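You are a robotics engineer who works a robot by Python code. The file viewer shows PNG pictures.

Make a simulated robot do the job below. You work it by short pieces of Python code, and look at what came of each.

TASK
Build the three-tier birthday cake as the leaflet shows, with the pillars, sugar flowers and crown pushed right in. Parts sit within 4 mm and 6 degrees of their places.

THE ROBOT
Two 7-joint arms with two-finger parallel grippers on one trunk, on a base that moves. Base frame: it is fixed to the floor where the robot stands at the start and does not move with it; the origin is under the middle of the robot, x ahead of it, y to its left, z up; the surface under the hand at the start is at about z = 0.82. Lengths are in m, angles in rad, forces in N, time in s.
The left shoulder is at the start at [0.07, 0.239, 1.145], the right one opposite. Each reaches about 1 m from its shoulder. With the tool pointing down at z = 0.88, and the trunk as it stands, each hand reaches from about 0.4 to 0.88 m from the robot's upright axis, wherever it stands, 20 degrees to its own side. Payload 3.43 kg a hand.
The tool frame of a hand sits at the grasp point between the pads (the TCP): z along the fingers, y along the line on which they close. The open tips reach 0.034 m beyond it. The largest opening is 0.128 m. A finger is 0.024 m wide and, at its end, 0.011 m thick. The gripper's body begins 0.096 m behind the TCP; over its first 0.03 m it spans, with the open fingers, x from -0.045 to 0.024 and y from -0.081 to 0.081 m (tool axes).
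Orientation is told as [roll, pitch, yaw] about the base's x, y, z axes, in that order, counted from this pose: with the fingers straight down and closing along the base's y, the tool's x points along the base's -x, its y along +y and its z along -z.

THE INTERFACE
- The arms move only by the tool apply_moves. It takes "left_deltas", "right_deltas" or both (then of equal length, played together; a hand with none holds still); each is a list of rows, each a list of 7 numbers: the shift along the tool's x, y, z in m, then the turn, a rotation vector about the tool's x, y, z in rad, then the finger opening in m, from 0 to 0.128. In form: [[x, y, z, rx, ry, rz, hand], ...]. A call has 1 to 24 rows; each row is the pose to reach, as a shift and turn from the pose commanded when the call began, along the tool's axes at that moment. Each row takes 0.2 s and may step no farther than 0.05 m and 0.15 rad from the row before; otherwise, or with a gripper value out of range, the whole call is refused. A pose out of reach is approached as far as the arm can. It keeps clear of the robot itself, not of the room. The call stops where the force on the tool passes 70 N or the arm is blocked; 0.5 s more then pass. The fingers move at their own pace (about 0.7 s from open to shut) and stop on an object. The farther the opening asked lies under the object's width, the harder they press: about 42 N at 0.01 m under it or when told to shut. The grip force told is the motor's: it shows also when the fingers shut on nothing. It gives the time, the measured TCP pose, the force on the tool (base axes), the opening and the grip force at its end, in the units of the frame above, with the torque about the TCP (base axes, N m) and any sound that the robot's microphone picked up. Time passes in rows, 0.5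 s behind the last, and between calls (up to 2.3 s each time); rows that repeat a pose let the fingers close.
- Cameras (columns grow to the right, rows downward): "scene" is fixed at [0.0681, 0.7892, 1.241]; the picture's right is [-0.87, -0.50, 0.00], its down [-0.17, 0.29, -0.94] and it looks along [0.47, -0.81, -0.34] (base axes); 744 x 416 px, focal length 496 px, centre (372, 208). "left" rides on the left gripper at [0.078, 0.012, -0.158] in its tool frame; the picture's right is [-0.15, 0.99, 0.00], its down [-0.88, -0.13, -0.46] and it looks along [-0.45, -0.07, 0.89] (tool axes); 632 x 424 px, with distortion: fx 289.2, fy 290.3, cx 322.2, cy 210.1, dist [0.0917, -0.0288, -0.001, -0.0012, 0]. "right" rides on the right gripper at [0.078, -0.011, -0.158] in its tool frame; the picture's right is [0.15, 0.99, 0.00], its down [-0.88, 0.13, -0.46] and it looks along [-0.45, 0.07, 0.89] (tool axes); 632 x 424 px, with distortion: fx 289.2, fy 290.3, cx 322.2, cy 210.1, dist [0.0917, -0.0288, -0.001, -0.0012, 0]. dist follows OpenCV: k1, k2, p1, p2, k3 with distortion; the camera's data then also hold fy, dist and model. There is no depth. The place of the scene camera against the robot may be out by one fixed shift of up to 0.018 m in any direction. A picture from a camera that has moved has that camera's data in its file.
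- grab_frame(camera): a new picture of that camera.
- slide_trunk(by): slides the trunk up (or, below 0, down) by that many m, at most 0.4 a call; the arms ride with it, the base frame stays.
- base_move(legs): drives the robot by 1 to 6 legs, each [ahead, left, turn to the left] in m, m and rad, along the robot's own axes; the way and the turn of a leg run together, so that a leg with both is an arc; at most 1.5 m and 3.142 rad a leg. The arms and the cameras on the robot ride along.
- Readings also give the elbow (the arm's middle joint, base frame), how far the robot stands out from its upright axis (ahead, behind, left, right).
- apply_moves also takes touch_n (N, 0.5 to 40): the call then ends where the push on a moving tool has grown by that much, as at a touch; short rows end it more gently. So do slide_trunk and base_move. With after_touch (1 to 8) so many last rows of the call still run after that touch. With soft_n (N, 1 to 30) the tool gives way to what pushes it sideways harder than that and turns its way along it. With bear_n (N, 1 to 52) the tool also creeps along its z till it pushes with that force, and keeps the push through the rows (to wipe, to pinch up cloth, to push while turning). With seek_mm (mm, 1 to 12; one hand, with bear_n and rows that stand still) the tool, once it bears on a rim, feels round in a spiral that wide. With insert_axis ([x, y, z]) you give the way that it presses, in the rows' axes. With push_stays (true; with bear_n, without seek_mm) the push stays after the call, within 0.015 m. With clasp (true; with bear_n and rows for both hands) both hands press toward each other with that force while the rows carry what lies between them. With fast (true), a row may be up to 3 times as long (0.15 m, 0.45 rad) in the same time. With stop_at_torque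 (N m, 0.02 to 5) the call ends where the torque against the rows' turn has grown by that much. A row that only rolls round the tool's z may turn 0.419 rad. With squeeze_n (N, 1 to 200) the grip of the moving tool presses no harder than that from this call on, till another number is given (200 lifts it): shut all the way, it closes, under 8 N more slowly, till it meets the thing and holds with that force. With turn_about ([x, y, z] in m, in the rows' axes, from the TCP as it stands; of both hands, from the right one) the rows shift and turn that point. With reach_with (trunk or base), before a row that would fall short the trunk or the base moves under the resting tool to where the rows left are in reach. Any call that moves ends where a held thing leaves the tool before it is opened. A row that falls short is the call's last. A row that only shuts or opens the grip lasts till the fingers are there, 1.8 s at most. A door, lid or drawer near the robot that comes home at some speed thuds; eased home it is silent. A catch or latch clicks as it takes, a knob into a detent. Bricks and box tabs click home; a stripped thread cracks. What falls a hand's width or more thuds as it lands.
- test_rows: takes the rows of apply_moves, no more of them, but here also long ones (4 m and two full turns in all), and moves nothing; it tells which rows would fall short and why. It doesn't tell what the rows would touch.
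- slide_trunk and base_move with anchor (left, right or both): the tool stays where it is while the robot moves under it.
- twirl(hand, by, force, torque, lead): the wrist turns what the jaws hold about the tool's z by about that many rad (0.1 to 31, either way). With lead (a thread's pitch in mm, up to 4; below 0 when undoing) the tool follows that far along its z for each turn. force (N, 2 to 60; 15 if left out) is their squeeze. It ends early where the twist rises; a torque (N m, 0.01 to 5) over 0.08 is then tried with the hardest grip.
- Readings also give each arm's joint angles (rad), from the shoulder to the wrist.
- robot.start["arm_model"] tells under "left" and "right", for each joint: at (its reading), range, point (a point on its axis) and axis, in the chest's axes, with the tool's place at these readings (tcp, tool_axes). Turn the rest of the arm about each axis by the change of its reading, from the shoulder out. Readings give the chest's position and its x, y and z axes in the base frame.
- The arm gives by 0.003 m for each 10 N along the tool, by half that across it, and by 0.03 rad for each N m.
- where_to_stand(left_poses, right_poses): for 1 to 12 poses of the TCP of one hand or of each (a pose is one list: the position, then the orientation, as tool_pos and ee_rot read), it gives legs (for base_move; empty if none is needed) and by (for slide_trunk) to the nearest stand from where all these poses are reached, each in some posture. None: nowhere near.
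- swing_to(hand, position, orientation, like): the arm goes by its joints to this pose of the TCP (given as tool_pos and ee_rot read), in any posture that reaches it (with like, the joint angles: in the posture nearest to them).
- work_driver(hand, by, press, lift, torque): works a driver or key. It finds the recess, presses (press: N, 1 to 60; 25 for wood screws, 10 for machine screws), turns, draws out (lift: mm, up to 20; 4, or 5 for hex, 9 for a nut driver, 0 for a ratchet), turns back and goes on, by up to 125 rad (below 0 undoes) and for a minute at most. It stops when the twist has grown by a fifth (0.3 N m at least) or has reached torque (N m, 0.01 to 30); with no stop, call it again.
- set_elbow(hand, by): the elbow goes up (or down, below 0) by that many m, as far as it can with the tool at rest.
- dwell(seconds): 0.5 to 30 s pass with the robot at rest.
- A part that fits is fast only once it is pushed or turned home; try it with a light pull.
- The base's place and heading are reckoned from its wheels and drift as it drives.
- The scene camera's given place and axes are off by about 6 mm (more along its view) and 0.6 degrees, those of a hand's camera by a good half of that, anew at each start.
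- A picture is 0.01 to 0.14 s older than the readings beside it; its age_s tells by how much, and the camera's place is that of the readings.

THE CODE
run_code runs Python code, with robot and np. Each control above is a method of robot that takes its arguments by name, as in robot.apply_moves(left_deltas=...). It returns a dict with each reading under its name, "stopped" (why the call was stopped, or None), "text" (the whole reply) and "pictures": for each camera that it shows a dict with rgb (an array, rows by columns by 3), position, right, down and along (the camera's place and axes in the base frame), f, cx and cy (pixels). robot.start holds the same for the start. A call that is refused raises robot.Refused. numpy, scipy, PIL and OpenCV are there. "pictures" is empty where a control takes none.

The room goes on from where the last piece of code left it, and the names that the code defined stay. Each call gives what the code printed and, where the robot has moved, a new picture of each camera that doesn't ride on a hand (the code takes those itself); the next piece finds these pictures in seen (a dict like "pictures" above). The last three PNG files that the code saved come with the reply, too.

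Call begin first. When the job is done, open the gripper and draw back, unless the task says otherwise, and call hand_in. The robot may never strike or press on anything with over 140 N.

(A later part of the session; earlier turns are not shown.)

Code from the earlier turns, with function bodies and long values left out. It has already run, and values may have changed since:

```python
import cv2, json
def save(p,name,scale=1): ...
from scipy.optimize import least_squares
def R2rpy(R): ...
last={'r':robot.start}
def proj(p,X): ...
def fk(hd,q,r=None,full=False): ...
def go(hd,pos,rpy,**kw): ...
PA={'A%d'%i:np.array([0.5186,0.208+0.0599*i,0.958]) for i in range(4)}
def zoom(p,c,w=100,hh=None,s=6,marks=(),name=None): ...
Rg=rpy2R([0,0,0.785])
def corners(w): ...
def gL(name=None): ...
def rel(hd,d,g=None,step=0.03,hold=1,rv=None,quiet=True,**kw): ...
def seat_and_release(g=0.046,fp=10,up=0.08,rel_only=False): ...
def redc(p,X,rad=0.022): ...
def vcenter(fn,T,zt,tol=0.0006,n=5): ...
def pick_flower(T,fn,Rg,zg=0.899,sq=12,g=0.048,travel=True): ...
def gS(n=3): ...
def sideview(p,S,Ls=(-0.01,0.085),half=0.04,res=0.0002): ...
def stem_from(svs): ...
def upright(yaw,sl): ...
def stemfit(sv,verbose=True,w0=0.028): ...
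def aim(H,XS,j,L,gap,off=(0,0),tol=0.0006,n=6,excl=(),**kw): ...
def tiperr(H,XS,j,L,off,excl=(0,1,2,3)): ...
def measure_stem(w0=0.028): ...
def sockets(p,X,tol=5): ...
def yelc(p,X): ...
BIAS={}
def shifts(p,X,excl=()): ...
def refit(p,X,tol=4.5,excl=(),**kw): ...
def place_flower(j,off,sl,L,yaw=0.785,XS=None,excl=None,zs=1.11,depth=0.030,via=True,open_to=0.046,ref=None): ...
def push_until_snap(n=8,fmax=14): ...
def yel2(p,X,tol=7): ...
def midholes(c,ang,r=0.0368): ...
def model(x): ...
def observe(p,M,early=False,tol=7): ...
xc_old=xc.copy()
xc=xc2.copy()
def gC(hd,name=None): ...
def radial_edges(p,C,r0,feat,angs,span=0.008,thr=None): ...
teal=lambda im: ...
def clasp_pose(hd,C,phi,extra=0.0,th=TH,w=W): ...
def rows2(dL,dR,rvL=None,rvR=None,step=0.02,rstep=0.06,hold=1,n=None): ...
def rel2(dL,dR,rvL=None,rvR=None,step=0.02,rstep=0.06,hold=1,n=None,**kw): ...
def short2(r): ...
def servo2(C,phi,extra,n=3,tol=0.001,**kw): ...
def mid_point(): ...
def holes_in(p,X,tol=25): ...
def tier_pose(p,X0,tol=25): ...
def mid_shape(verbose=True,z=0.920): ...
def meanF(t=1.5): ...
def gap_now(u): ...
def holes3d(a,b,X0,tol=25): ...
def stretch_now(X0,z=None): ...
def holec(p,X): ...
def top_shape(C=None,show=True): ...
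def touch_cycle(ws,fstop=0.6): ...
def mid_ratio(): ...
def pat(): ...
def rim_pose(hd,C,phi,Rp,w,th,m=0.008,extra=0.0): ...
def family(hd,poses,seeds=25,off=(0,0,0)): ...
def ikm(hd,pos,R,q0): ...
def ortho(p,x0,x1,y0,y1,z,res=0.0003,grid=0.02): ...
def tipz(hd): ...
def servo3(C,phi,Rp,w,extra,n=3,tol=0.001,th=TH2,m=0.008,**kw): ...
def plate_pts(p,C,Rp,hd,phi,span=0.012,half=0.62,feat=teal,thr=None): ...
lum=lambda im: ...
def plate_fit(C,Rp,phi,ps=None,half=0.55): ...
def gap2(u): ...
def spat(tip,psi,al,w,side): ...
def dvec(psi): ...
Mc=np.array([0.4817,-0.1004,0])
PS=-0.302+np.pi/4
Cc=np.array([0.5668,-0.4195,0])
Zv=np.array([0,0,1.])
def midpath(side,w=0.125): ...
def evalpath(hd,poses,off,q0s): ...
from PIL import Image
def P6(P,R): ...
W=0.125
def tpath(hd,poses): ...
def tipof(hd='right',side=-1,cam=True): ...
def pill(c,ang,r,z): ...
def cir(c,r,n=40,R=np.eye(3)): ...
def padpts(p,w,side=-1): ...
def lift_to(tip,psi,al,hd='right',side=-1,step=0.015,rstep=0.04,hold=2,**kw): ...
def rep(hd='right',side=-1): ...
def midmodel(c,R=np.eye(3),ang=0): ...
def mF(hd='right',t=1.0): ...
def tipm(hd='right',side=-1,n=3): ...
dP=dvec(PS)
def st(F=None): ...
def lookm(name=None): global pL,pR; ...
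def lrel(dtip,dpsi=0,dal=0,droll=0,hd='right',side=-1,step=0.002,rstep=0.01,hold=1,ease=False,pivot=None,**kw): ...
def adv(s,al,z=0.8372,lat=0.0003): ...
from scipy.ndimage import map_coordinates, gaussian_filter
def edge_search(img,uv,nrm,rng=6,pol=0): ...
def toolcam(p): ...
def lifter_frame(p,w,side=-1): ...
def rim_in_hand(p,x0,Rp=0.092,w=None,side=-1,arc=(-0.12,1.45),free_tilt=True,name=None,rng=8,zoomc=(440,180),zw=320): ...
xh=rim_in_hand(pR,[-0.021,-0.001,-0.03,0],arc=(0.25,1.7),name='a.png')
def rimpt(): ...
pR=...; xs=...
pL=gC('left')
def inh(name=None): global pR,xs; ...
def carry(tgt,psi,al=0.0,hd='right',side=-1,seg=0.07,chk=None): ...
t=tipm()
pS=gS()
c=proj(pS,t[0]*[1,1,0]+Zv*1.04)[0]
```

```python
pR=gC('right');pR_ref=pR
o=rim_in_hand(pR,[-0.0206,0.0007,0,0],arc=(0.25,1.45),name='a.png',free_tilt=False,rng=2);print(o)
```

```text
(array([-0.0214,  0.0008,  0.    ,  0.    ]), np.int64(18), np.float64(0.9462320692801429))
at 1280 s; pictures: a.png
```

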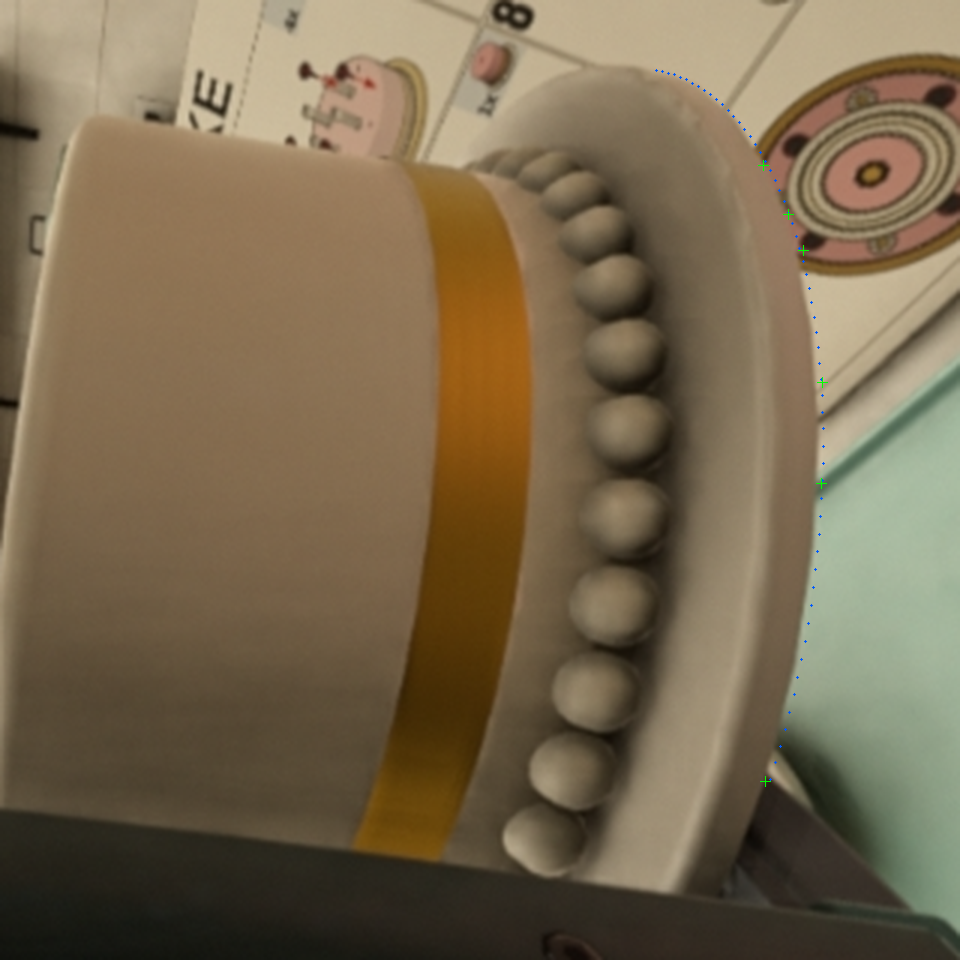

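```python
def ribbon_fit(p,x0,rib,fit='xy',side=-1,w=None,arc=(0.28,1.45),name=None,rng=5,zoomc=(440,180),zw=320):
    w=w or last['r']['right_width' if side==-1 else 'left_width'];O,F=lifter_frame(p,w,side)
    im=p['rgb'].astype(float);img=(255*im[...,2]/(im[...,0]+im[...,1]+10))[...,None]
    th=np.pi-side*np.linspace(*arc,40)
    def pts(x,rb):
        return np.vstack([O+np.c_[x[0]+rb[0]*np.cos(th),x[1]+rb[0]*np.sin(th),0*th+h]@F.T for h in rb[1:]])
    x=np.array(x0[:2],float);rb=np.array(rib,float)
    for it in range(3):
        uv=proj(p,pts(x,rb));un=proj(p,pts(x,rb+[0,-0.001,0.001]))-uv
        tg=np.vstack([np.gradient(uv[:40],axis=0),np.gradient(uv[40:],axis=0)]);tg/=np.linalg.norm(tg,axis=1)[:,None];n=np.c_[-tg[:,1],tg[:,0]];n*=np.sign((n*un).sum(1))[:,None]
        e,sg=edge_search(img,uv,n,rng if it==0 else 2.5,pol=1);good=sg>3
        if fit=='xy':
            s=least_squares(lambda x:((proj(p,pts(x,rb))-e)*n).sum(1)[good]/0.3,x,x_scale=0.001,loss='soft_l1');x=s.x
        else:
            s=least_squares(lambda rb:((proj(p,pts(x,rb))-e)*n).sum(1)[good]/0.3,rb,x_scale=0.001,loss='soft_l1');rb=s.x
    if name: zoom(p,zoomc,zw,zw,3,marks=[proj(p,pts(x,rb))]+list(e[good][::3]),name=name)
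    return x,rb,good.sum(),np.sqrt(np.mean(s.fun**2))*0.3
o=ribbon_fit(pR,[-0.0206,0.0007],[0.0755,0.019,0.031],fit='rib',rng=12,name='a.png');print(o)
RIB=o[1];xs=np.array([-0.0206,0.0007,0,0])
def inh(name=None):
    global pR,xs
    pR=gC('right');o=ribbon_fit(pR,xs,RIB,name=name);xs=np.r_[o[0],0,0]
    print('   in hand: along %.1f lat %.1f n %d rms %.2f'%(xs[0]*1000,xs[1]*1000,o[2],o[3]));return o
inh()
if o[3]<0.5 and o[2]>60:
    ok=carry(Cc+0.0206*dvec(0)+Zv*1.03,0.0)
    print(ok);save(pR,'r.png',2)
```

```text
(array([-0.0206,  0.0007]), array([0.0753, 0.0214, 0.0332]), np.int64(79), np.float64(0.12592201327809252))
   in hand: along -20.6 lat 0.7 n 79 rms 0.12
tip [ 0.5244 -0.1531  1.0312] psi 0.385 al 0.001 roll -0.003 F [-0.4, -0.6, -8.9] T [-0.03, 0.11, -0.01] None
   in hand: along -20.6 lat 0.7 n 79 rms 0.12
tip [ 0.5397 -0.2197  1.0282] psi 0.291 al 0.002 roll -0.002 F [-0.4, 0.0, -9.4] T [-0.04, 0.11, -0.01] None
   in hand: along -20.6 lat 0.7 n 79 rms 0.11
tip [ 0.5559 -0.2857  1.0321] psi 0.196 al -0.004 roll 0.003 F [-0.5, 0.1, -8.8] T [-0.02, 0.08, 0.01] None
   in hand: along -20.6 lat 0.7 n 80 rms 0.12
tip [ 0.5718 -0.3523  1.0302] psi 0.102 al 0.004 roll 0.001 F [-0.1, 0.4, -8.9] T [-0.01, 0.09, 0.02] None
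   in hand: along -20.6 lat 0.7 n 80 rms 0.26
tip [ 0.5852 -0.4196  1.0301] psi -0.002 al -0.003 roll 0.003 F [-0.2, -0.4, -8.2] T [0.0, 0.11, 0.0] None
   in hand: along -20.6 lat 0.7 n 80 rms 0.25
True
at 1302 s; pictures: scene, a.png, r.png
```

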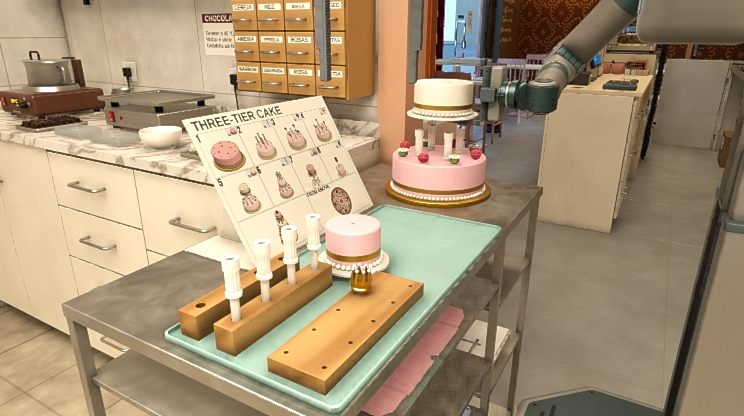

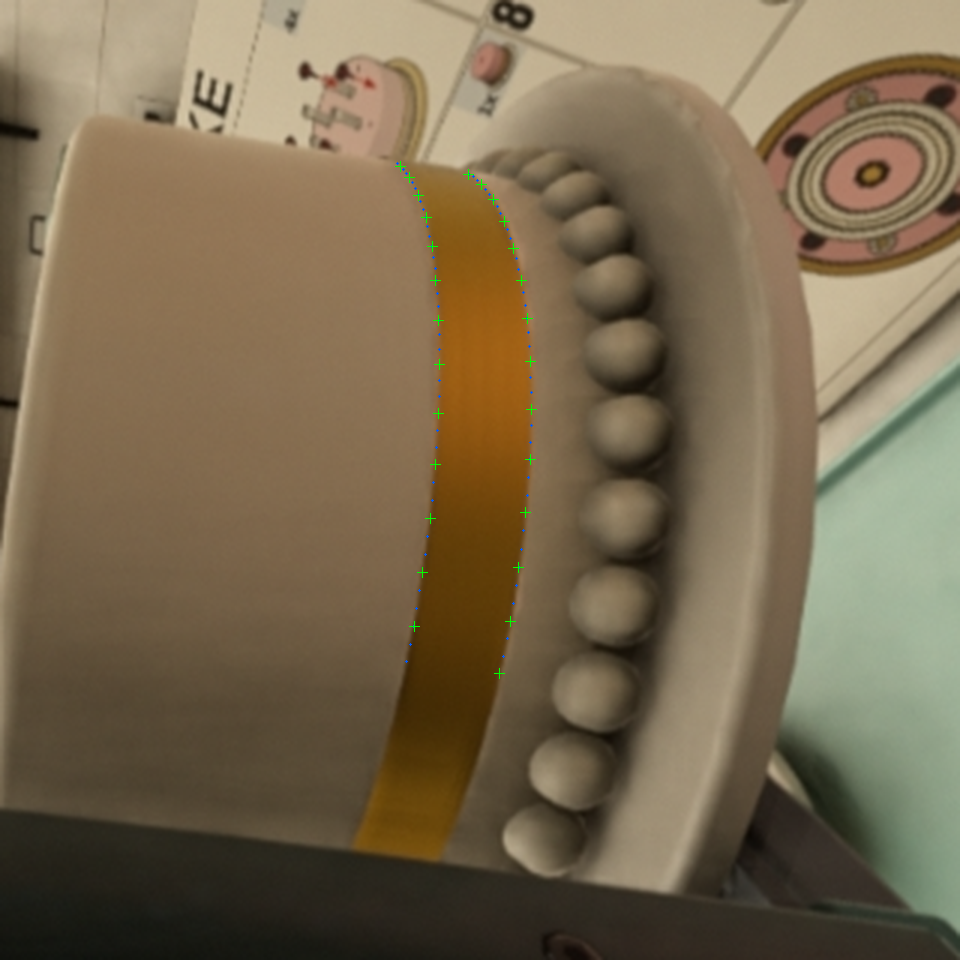

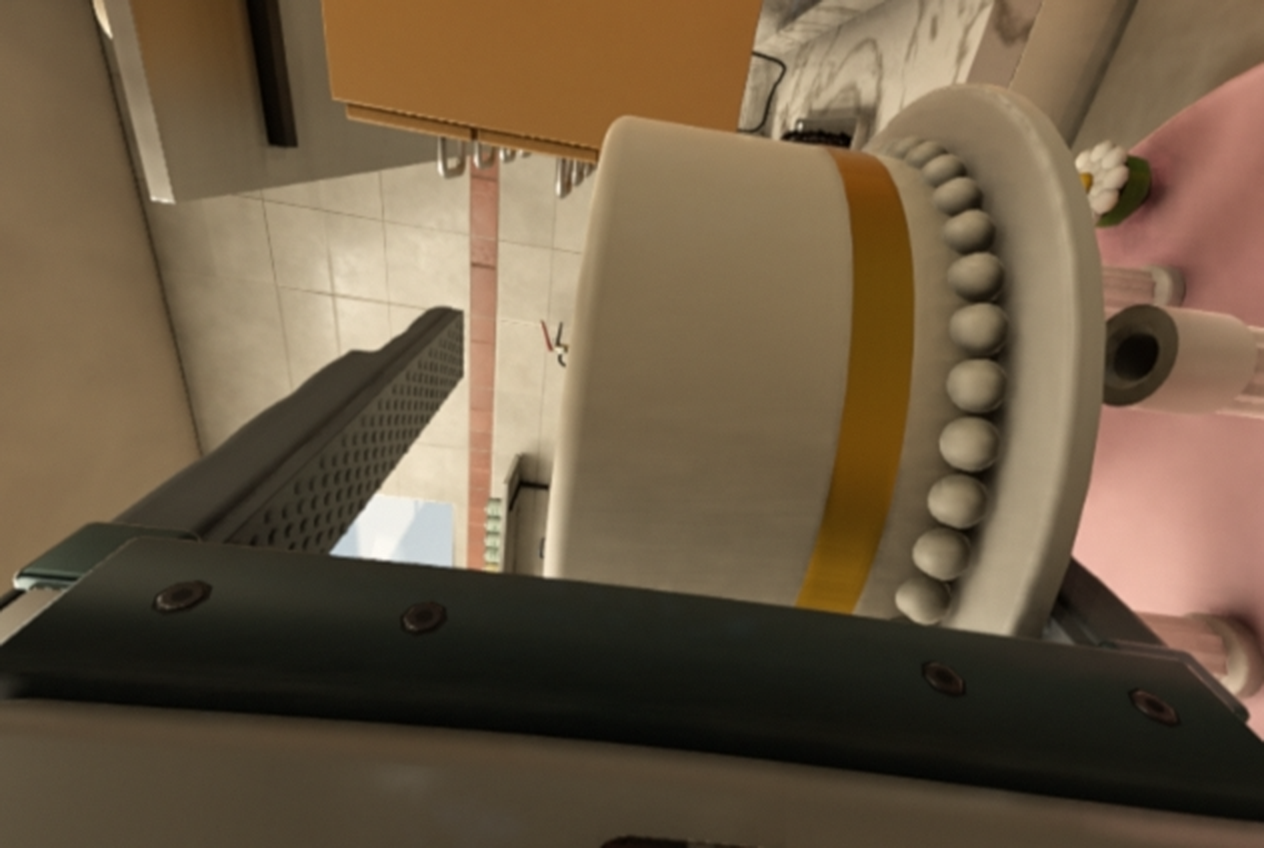

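```python
def viewpose(tgt,az,dist,zc,beta=0.44,hd='left'):
    d=dvec(az);C=np.array([tgt[0],tgt[1],zc])-d*dist
    z=d*np.cos(beta)-Zv*np.sin(beta);x=-d*np.sin(beta)-Zv*np.cos(beta);R=np.c_[x,np.cross(z,x),z]
    return C-R@np.array([0.078,0.012 if hd=='left' else -0.011,-0.158]),R
P1,R1=viewpose(Cc,-1.40,0.345,1.012)
print(P1,R2rpy(R1))
Pv=P1+np.array([-0.01,0.10,0.09])
print(tpath('left',[(Pv,R1),(P1,R1)]))
q,e,m_=ikm('left',P1,R1,np.array(last['r']['left_joint angles']));print(np.round(q,2),e,m_,np.round(fk('left',q,full=True)[2],2))
P2,R2=viewpose(Cc,-0.95,0.39,1.012)
print(tpath('left',[(Pv,R1),(P1,R1),(P2,R2)]))
```

```text
[ 0.5263 -0.2552  1.0153] [ 0.     -1.1308 -1.4   ]
every row is in reach
[ 0.38  0.57 -0.7   1.84  1.49 -0.88 -0.9 ] 1.2892375112867347e-05 0.6762907495302151 [[ 0.07 -0.13  1.42]
 [ 0.07 -0.05  1.42]
 [ 0.11  0.02  1.32]
 [ 0.23  0.17  1.09]
 [ 0.32  0.11  1.08]
 [ 0.49 -0.04  1.12]
 [ 0.5  -0.09  1.09]]
every row is in reach
at 1302 s; pictures: scene
```

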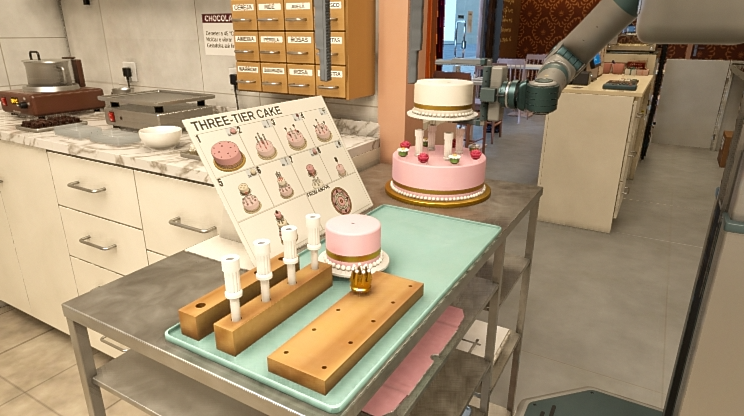

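```python
r=go('left',Pv,R1,quiet=True,step=0.015,rstep=0.05);print(r['stopped'],r['left_joint angles'],r['left_elbow'],r['chest position']);rep();inh()
r=go('left',P1,R1,quiet=True,step=0.012,hold=2);print(r['stopped'],r['left_joint angles'],r['left_elbow'],r['chest position']);rep();inh()
pL=gC('left');save(pL,'l.png',2)
c=proj(pL,Cc+Zv*1.0)[0];zoom(pL,c,200,110,6,name='a.png')
```

```text
None [1.175, 1.059, -1.672, 2.011, 2.337, -0.375, -1.29] [0.2831, 0.3071, 1.3239] [0.004, -0.2889, 1.4174]
tip [ 0.5852 -0.4201  1.0302] psi -0.002 al -0.003 roll 0.004 F [-0.1, -0.8, -9.5] T [0.02, 0.1, 0.01] None
   in hand: along -20.6 lat 0.7 n 80 rms 0.25
None [1.068, 0.782, -1.751, 1.855, 2.313, -0.185, -1.344] [0.3499, 0.2322, 1.2589] [0.0052, -0.2898, 1.4186]
tip [ 0.5857 -0.4203  1.0305] psi -0.003 al -0.003 roll 0.003 F [0.4, -0.9, -8.8] T [0.03, 0.12, -0.01] None
   in hand: along -20.6 lat 0.7 n 80 rms 0.25
at 1311 s; pictures: scene, l.png, a.png
```

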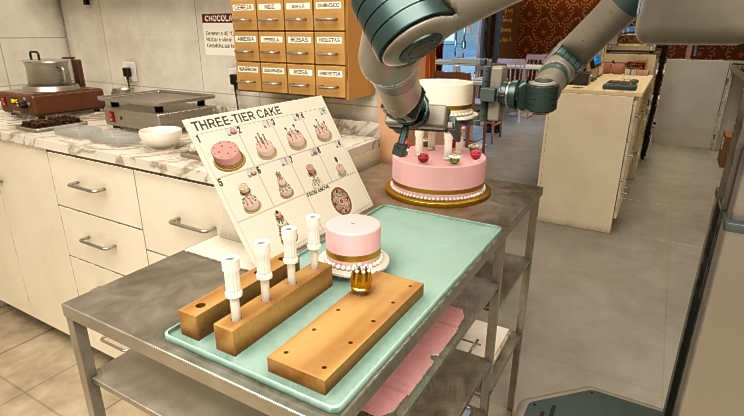

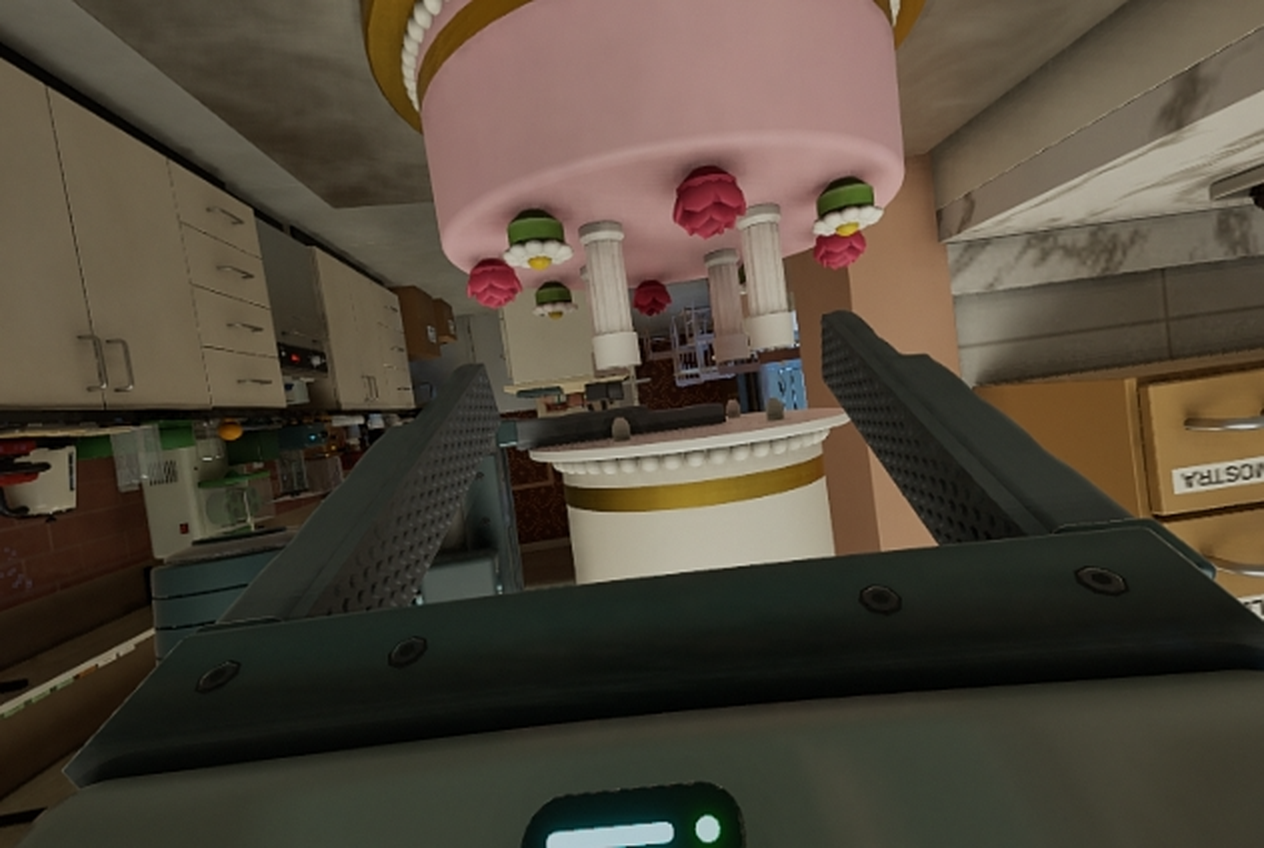

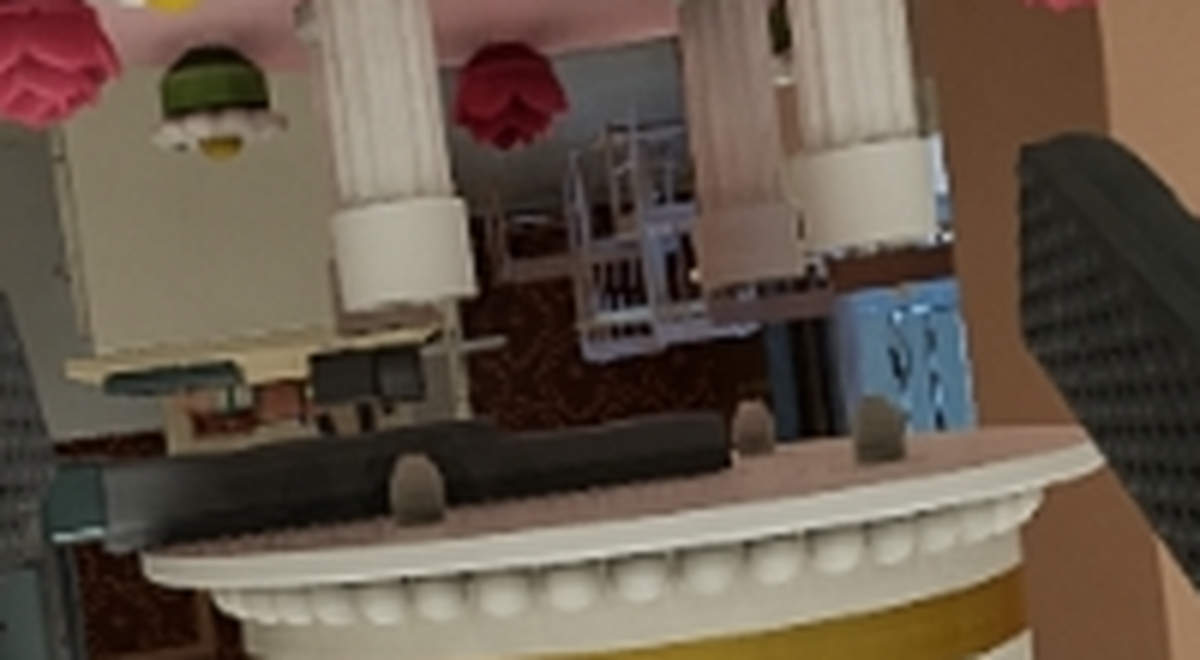

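```python
def sideview(p,c,az=None,wmm=200,hmm=70,s=6,marks=(),name=None):
    "picture rectified on the upright plane through c, facing az"
    c=np.array(c,float)
    if az is None: v=c-p['position'];az=np.arctan2(v[1],v[0])
    d=dvec(az);rt=np.cross(d,Zv)
    u=(np.arange(wmm*s)-wmm*s/2+0.5)/s/1000;v=(np.arange(hmm*s)-hmm*s/2+0.5)/s/1000
    U,V=np.meshgrid(u,v);X=c+U[...,None]*rt-V[...,None]*Zv
    g=4;Xs=X[::g,::g];uv=proj(p,Xs.reshape(-1,3)).reshape(Xs.shape[0],Xs.shape[1],2).astype(np.float32)
    jj,ii=np.meshgrid(np.arange(X.shape[1])/g,np.arange(X.shape[0])/g)
    m=np.stack([map_coordinates(uv[...,k],[ii,jj],order=1,mode='nearest') for k in range(2)],-1).astype(np.float32)
    im=cv2.remap(p['rgb'],m[...,0],m[...,1],cv2.INTER_CUBIC)
    def topx(Xw):
        Xw=np.array(Xw).reshape(-1,3);r=Xw-p['position'];t=((c-p['position'])@d)/(r@d);Y=p['position']+r*t[:,None]-c
        return np.c_[Y@rt*1000*s+wmm*s/2-0.5,-Y[:,2]*1000*s+hmm*s/2-0.5]
    for k,mk in enumerate(marks):
        for a in topx(mk): cv2.circle(im,(int(round(a[0])),int(round(a[1]))),1,[(0,90,255),(255,0,0),(0,200,0)][k%3],-1)
    if name: Image.fromarray(im).save(name)
    return im,topx
def feet_now(yaw=0.0,r=0.058,hd='right',side=-1):
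    ps=[gC(hd) for i in range(3)];o=[lifter_frame(p,last['r'][hd+'_width'],side) for p in ps]
    O=np.mean([a for a,b in o],0);F=o[-1][1]
    return O+pill([xs[0],xs[1]],yaw,r,0)@F.T,F
def outline(b,rad,z0,z1,az):
    rt=np.cross(dvec(az),Zv)
    return np.array([b+sg*rad*rt+Zv*z for sg in(-1,1) for z in np.linspace(z0,z1,5)])
def showfeet(name='a.png',zc=1.0,az=-1.40):
    global pL
    pL=gC('left');Ft,F=feet_now();PL=pill(Cc,0,0.058,0.9925)
    sideview(pL,Cc+Zv*zc,None,150,60,8,marks=[np.vstack([outline(b,0.011,-0.015,0,az) for b in PL]),np.vstack([outline(b,0.0047,-0.012,0,az) for b in Ft])],name=name)
    print('feet-pillars (mm)',np.round((Ft-PL)*1000,1).tolist())
t=tipm();r=lrel(np.array([0.5874,-0.4202,1.011])-t[0],step=0.003,ease=True,touch_n=5);rep();inh();showfeet()
```

```text
tip [ 0.588  -0.4209  1.0113] psi -0.003 al -0.003 roll 0.005 F [-0.4, -0.4, -8.4] T [0.03, 0.08, -0.03] None
   in hand: along -20.6 lat 0.7 n 80 rms 0.25
feet-pillars (mm) [[0.7, -0.7, 19.0], [0.7, -0.5, 18.8], [0.5, -0.5, 18.4], [0.5, -0.7, 18.7]]
at 1314 s; pictures: scene, a.png
```

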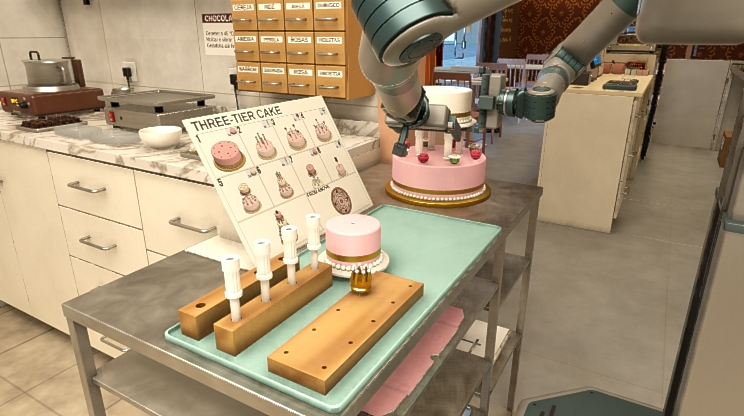

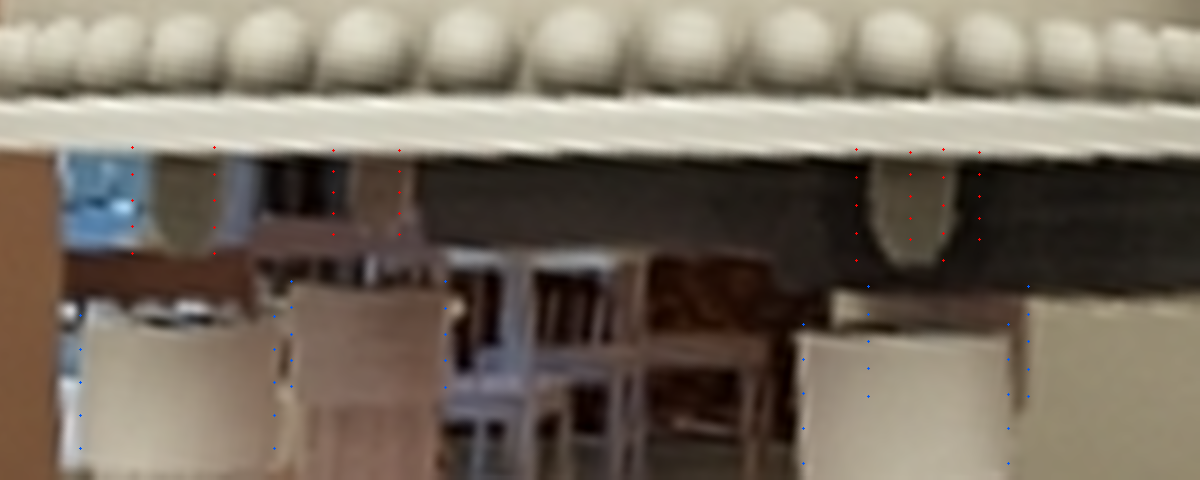

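```python
def showR(name='b.png'):
    global pR
    pR=gC('right');PL=pill(Cc,0,0.058,0.9925)
    pts=np.vstack([cir(x-Zv*h,rr,30) for x in PL[2:] for h,rr in((0,0.011),(0.018,0.011),(0.072,0.011))])
    zoom(pR,(565,200),134,200,5,marks=[proj(pR,pts)],name=name)
showR()
r=lrel(np.array([0.0012,0.0003,-0.004]),dpsi=0.012,droll=-0.003,step=0.001,touch_n=5);rep();inh();showfeet();print(mF())
```

```text
tip [ 0.5895 -0.422   1.0075] psi 0.004 al -0.004 roll -0.004 F [-0.6, 0.7, -8.8] T [0.0, 0.09, 0.01] None
   in hand: along -20.6 lat 0.7 n 80 rms 0.21
feet-pillars (mm) [[2.0, -1.7, 14.9], [2.0, -2.1, 14.6], [2.3, -2.1, 14.9], [2.3, -1.7, 15.2]]
[ 0.07  0.08 -8.47]
at 1316 s; pictures: scene, b.png, a.png
```

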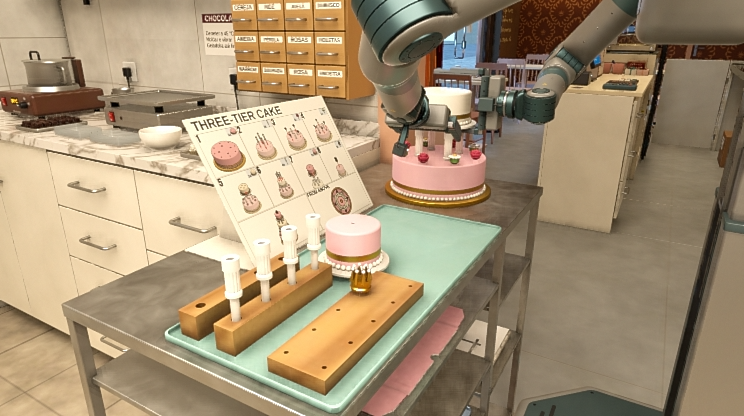

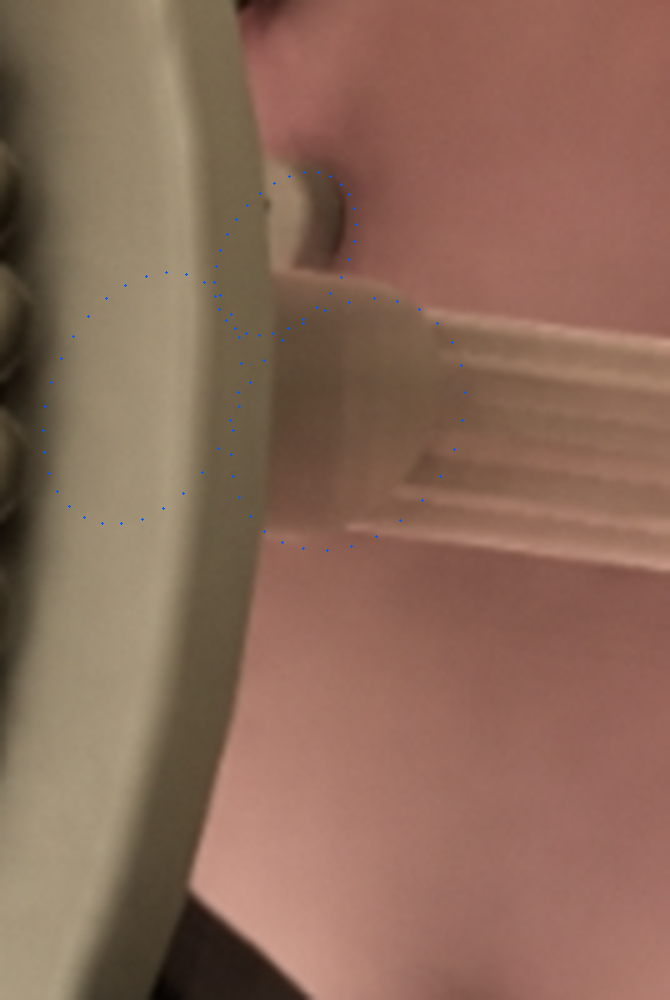

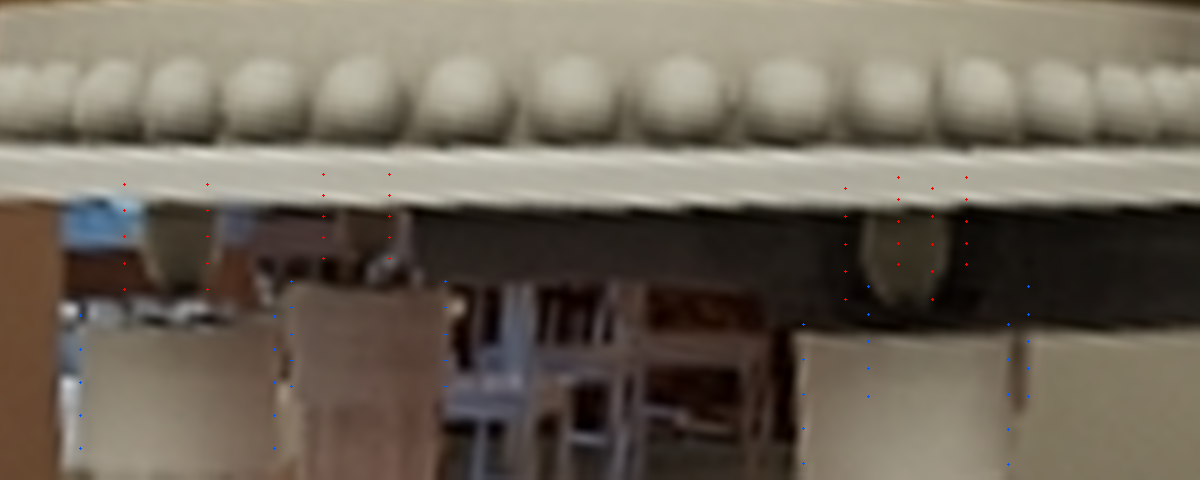

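```python
for k in range(7):
    r=lrel(np.array([0,0.0008 if k==0 else 0,-0.003]),step=0.001,touch_n=10)
    ex=[l for l in r['text'].split('\n') if 'heard' in l or 'sound' in l]
    F=mF();t=tipm();print(k,np.round(t[0],4),np.round(t[1:],3),F,r['stopped'],ex)
    if F[2]>-4 or np.linalg.norm(F[:2])>2.5 or r['stopped']: break
inh();showfeet()
```

```text
0 [ 0.5893 -0.4201  1.005 ] [ 0.006 -0.003 -0.003] [ 0.17 -0.19 -8.52] None []
1 [ 0.5887 -0.4204  1.    ] [ 0.005 -0.002 -0.004] [-0.06  0.09 -8.36] None []
2 [ 0.5895 -0.4211  0.9979] [ 0.006 -0.002 -0.004] [-0.26  0.06 -8.29] None []
3 [ 0.5903 -0.4208  0.9946] [ 0.007 -0.003 -0.004] [-0.13 -0.05 -8.82] None []
4 [ 0.589  -0.4207  0.9919] [ 0.005 -0.002 -0.004] [ 0.65 -0.88 -6.18] None []
5 [ 0.5887 -0.4189  0.991 ] [ 0.008 -0.007 -0.004] [0.11 0.11 0.07] None []
   in hand: along -17.5 lat -0.3 n 79 rms 0.32
feet-pillars (mm) [[4.1, 0.5, -1.5], [4.1, -0.2, -2.0], [4.7, -0.2, -1.7], [4.7, 0.5, -1.1]]
at 1329 s; pictures: scene, a.png
```

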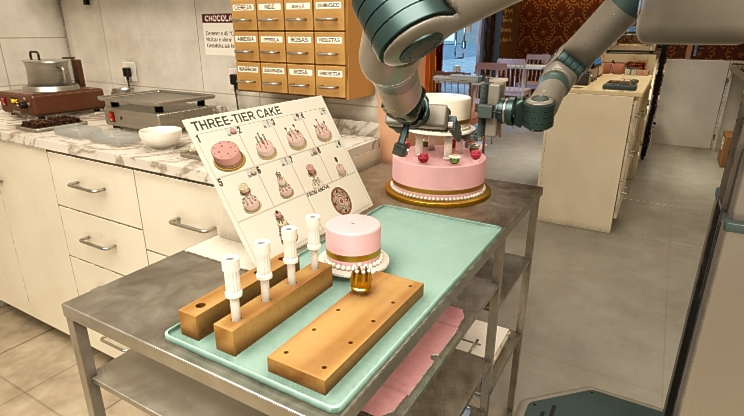

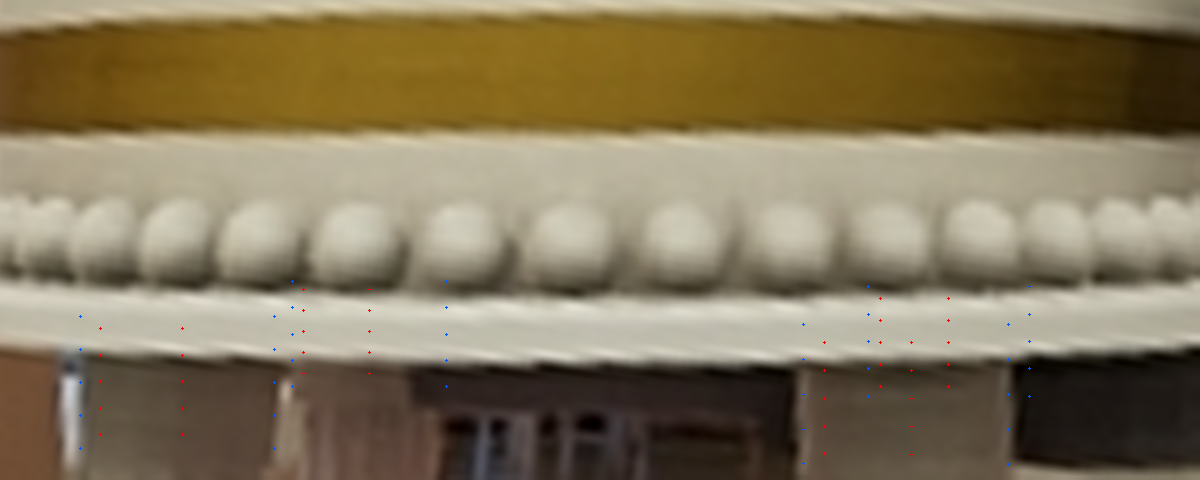

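```python
r=lrel([0,0,-0.006],step=0.0015,touch_n=4);rep()
for k in range(2):
    r=lrel([-0.07,0,0],step=0.005,touch_n=4);rep()
    if r['stopped']: break
print(last['r']['right_joint angles'])
r=rel('left',[0,0,-0.02],step=0.005,hold=2);pL=gC('left');print(pL['position'],r['left_joint angles'])
sideview(pL,Cc+Zv*1.0,None,220,180,5,name='a.png')
pR=gC('right');save(pR,'r.png',2)
```

```text
tip [ 0.5903 -0.4196  0.986 ] psi 0.008 al -0.009 roll -0.006 F [-0.5, 0.7, -0.6] T [0.03, 0.0, 0.01] None
tip [ 0.5198 -0.4194  0.9844] psi 0.008 al -0.006 roll -0.003 F [-0.3, -0.1, 0.5] T [0.01, -0.01, -0.02] None
tip [ 0.4474 -0.4188  0.9836] psi 0.004 al -0.006 roll -0.005 F [1.0, 0.1, -1.0] T [-0.01, -0.01, 0.04] None
[0.401, 0.63, -1.73, 2.231, -1.272, -1.698, 0.01]
[ 0.5051 -0.0799  0.9906] [0.993, 0.768, -1.689, 1.805, 2.304, -0.218, -1.384]
at 1339 s; pictures: scene, a.png, r.png
```

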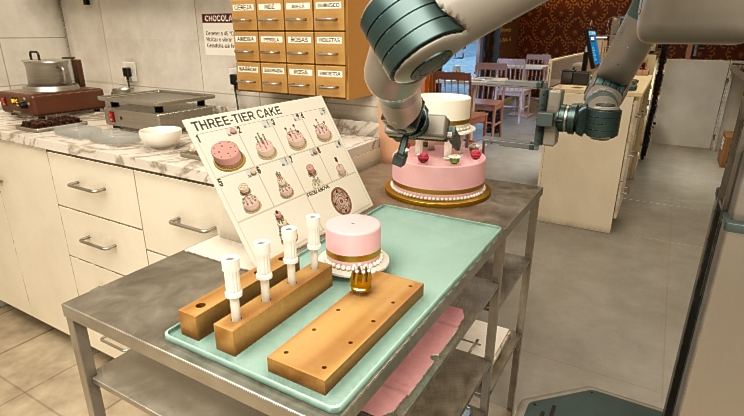

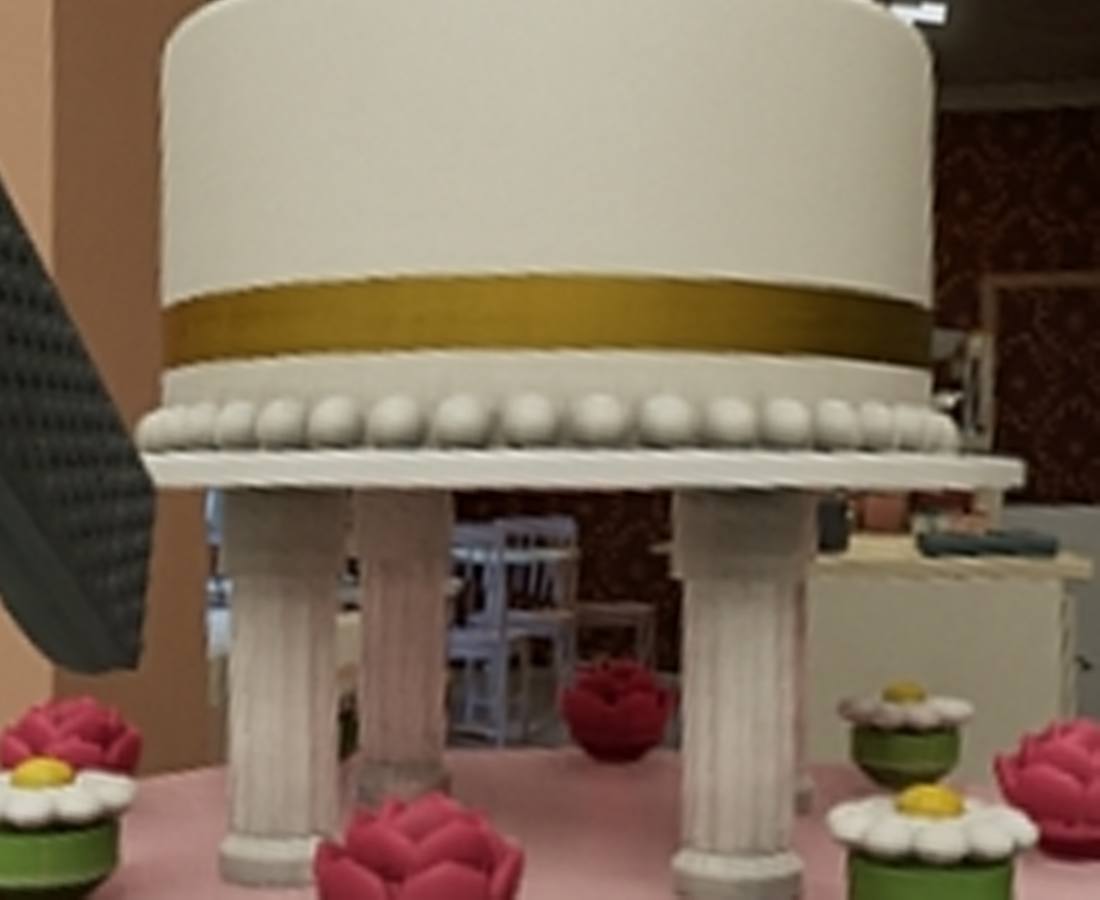

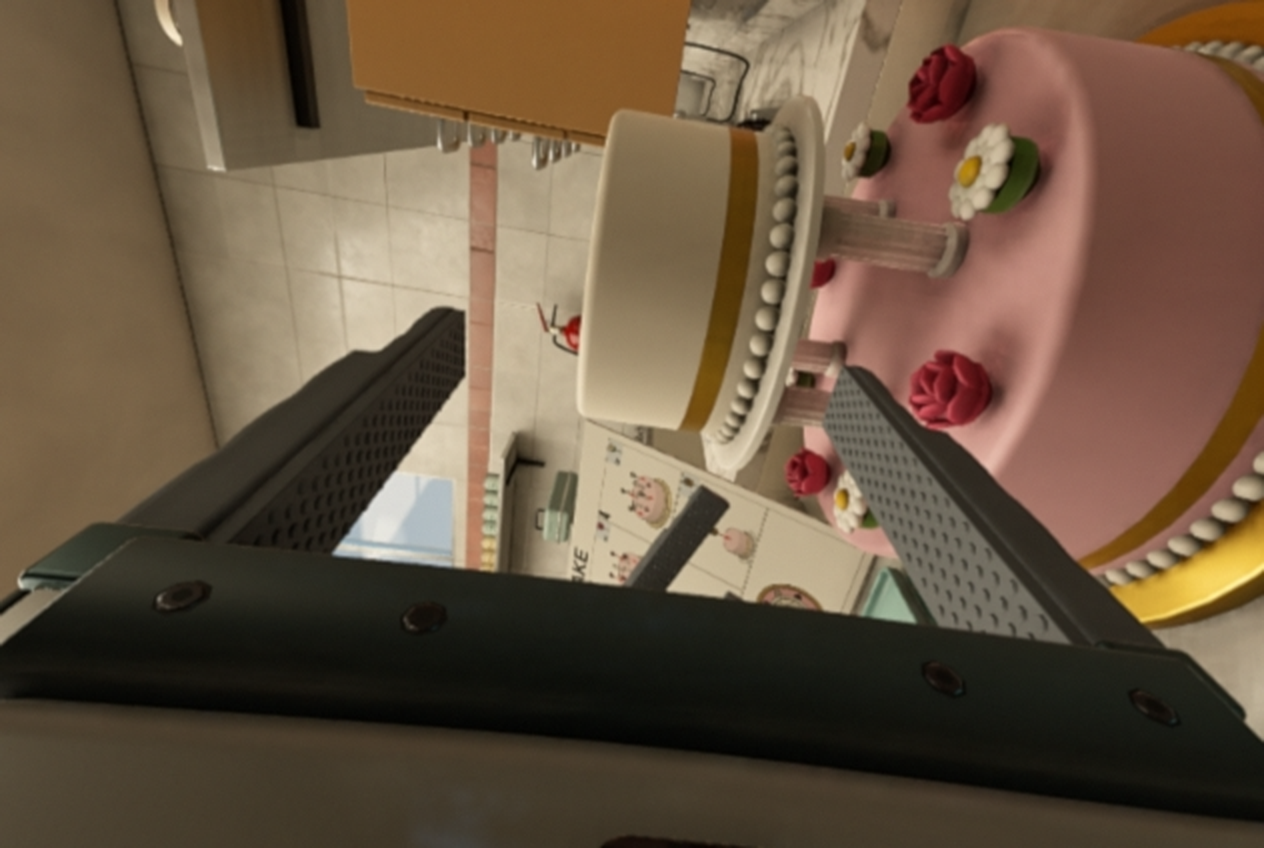

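```python
r=go('left',Pv,R1,quiet=True,step=0.02);print(r['stopped'],r['left_joint angles'])
r=go('left',[0.45,0.10,1.25],[0,0,-1.2],quiet=True,step=0.03,rstep=0.08);print(r['stopped'],r['left_joint angles'],r['chest position'])
print(PA,xc,xc_old,BIAS,Rg)
```

```text
None [1.183, 1.054, -1.693, 2.012, 2.342, -0.36, -1.3]
None [2.22, 1.222, -2.142, 2.196, 1.768, -1.484, -0.304] [0.0025, -0.2874, 1.4203]
{'A0': array([0.5186, 0.208 , 0.958 ]), 'A1': array([0.5186, 0.2679, 0.958 ]), 'A2': array([0.5186, 0.3278, 0.958 ]), 'A3': array([0.5186, 0.3877, 0.958 ])} [-0.0026 -0.0009  0.0006  0.0002 -0.0026  0.0016] [-0.0025 -0.0006 -0.002  -0.0015 -0.0012 -0.0005] {'h7': array([0., 0., 0.]), 's1': array([-0.0001, -0.0003,  0.    ]), 'r6': array([ 0.002 , -0.0006,  0.    ]), 'r8': array([-0.    , -0.0022,  0.    ])} [[-0.7074 -0.7068  0.    ]
 [-0.7068  0.7074  0.    ]
 [ 0.      0.     -1.    ]]
at 1345 s; pictures: scene
```

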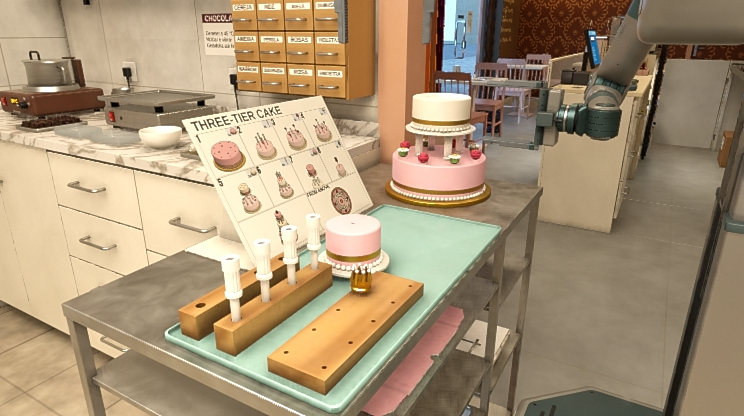

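```python
r=lrel([0,0,0.05],step=0.01);rep();print(r['right_joint angles'])
XM=pill(Cc,0,0.037,1.077)
print(tpath('left',[(np.array([0.50,-0.1,1.29]),Rg),(np.array([0.567,-0.42,1.29]),Rg),(XM[3]+[0,0,0.05],Rg),(XM[1]+[0,0,0.05],Rg)]))
r=go('left',[0.50,-0.1,1.29],Rg,quiet=True,g=0.046);print(r['left_joint angles'])
r=go('left',[0.567,-0.42,1.25],Rg,quiet=True,hold=2);print(r['left_joint angles'],r['left_elbow'])
pL=gL();print(tier_pose(pL,XM));save(pL,'l.png',2);pR=gC('right');save(pR,'r.png',2)
```

```text
tip [ 0.4497 -0.4189  1.0349] psi 0.006 al -0.006 roll -0.005 F [0.5, 0.7, 0.9] T [-0.01, 0.01, 0.01] None
[0.421, 0.635, -1.691, 2.372, -1.246, -1.712, -0.127]
every row is in reach
[2.271, 0.642, -2.176, 2.108, 1.984, -1.194, 1.995]
[2.018, -0.086, -2.007, 1.44, 2.115, -1.206, 2.1] [0.4591, -0.1134, 1.5943]
(array([ 0.567 , -0.4189,  1.0753,  0.7875]), 4, np.float64(0.04395070414800406))
at 1353 s; pictures: scene, l.png, r.png
```

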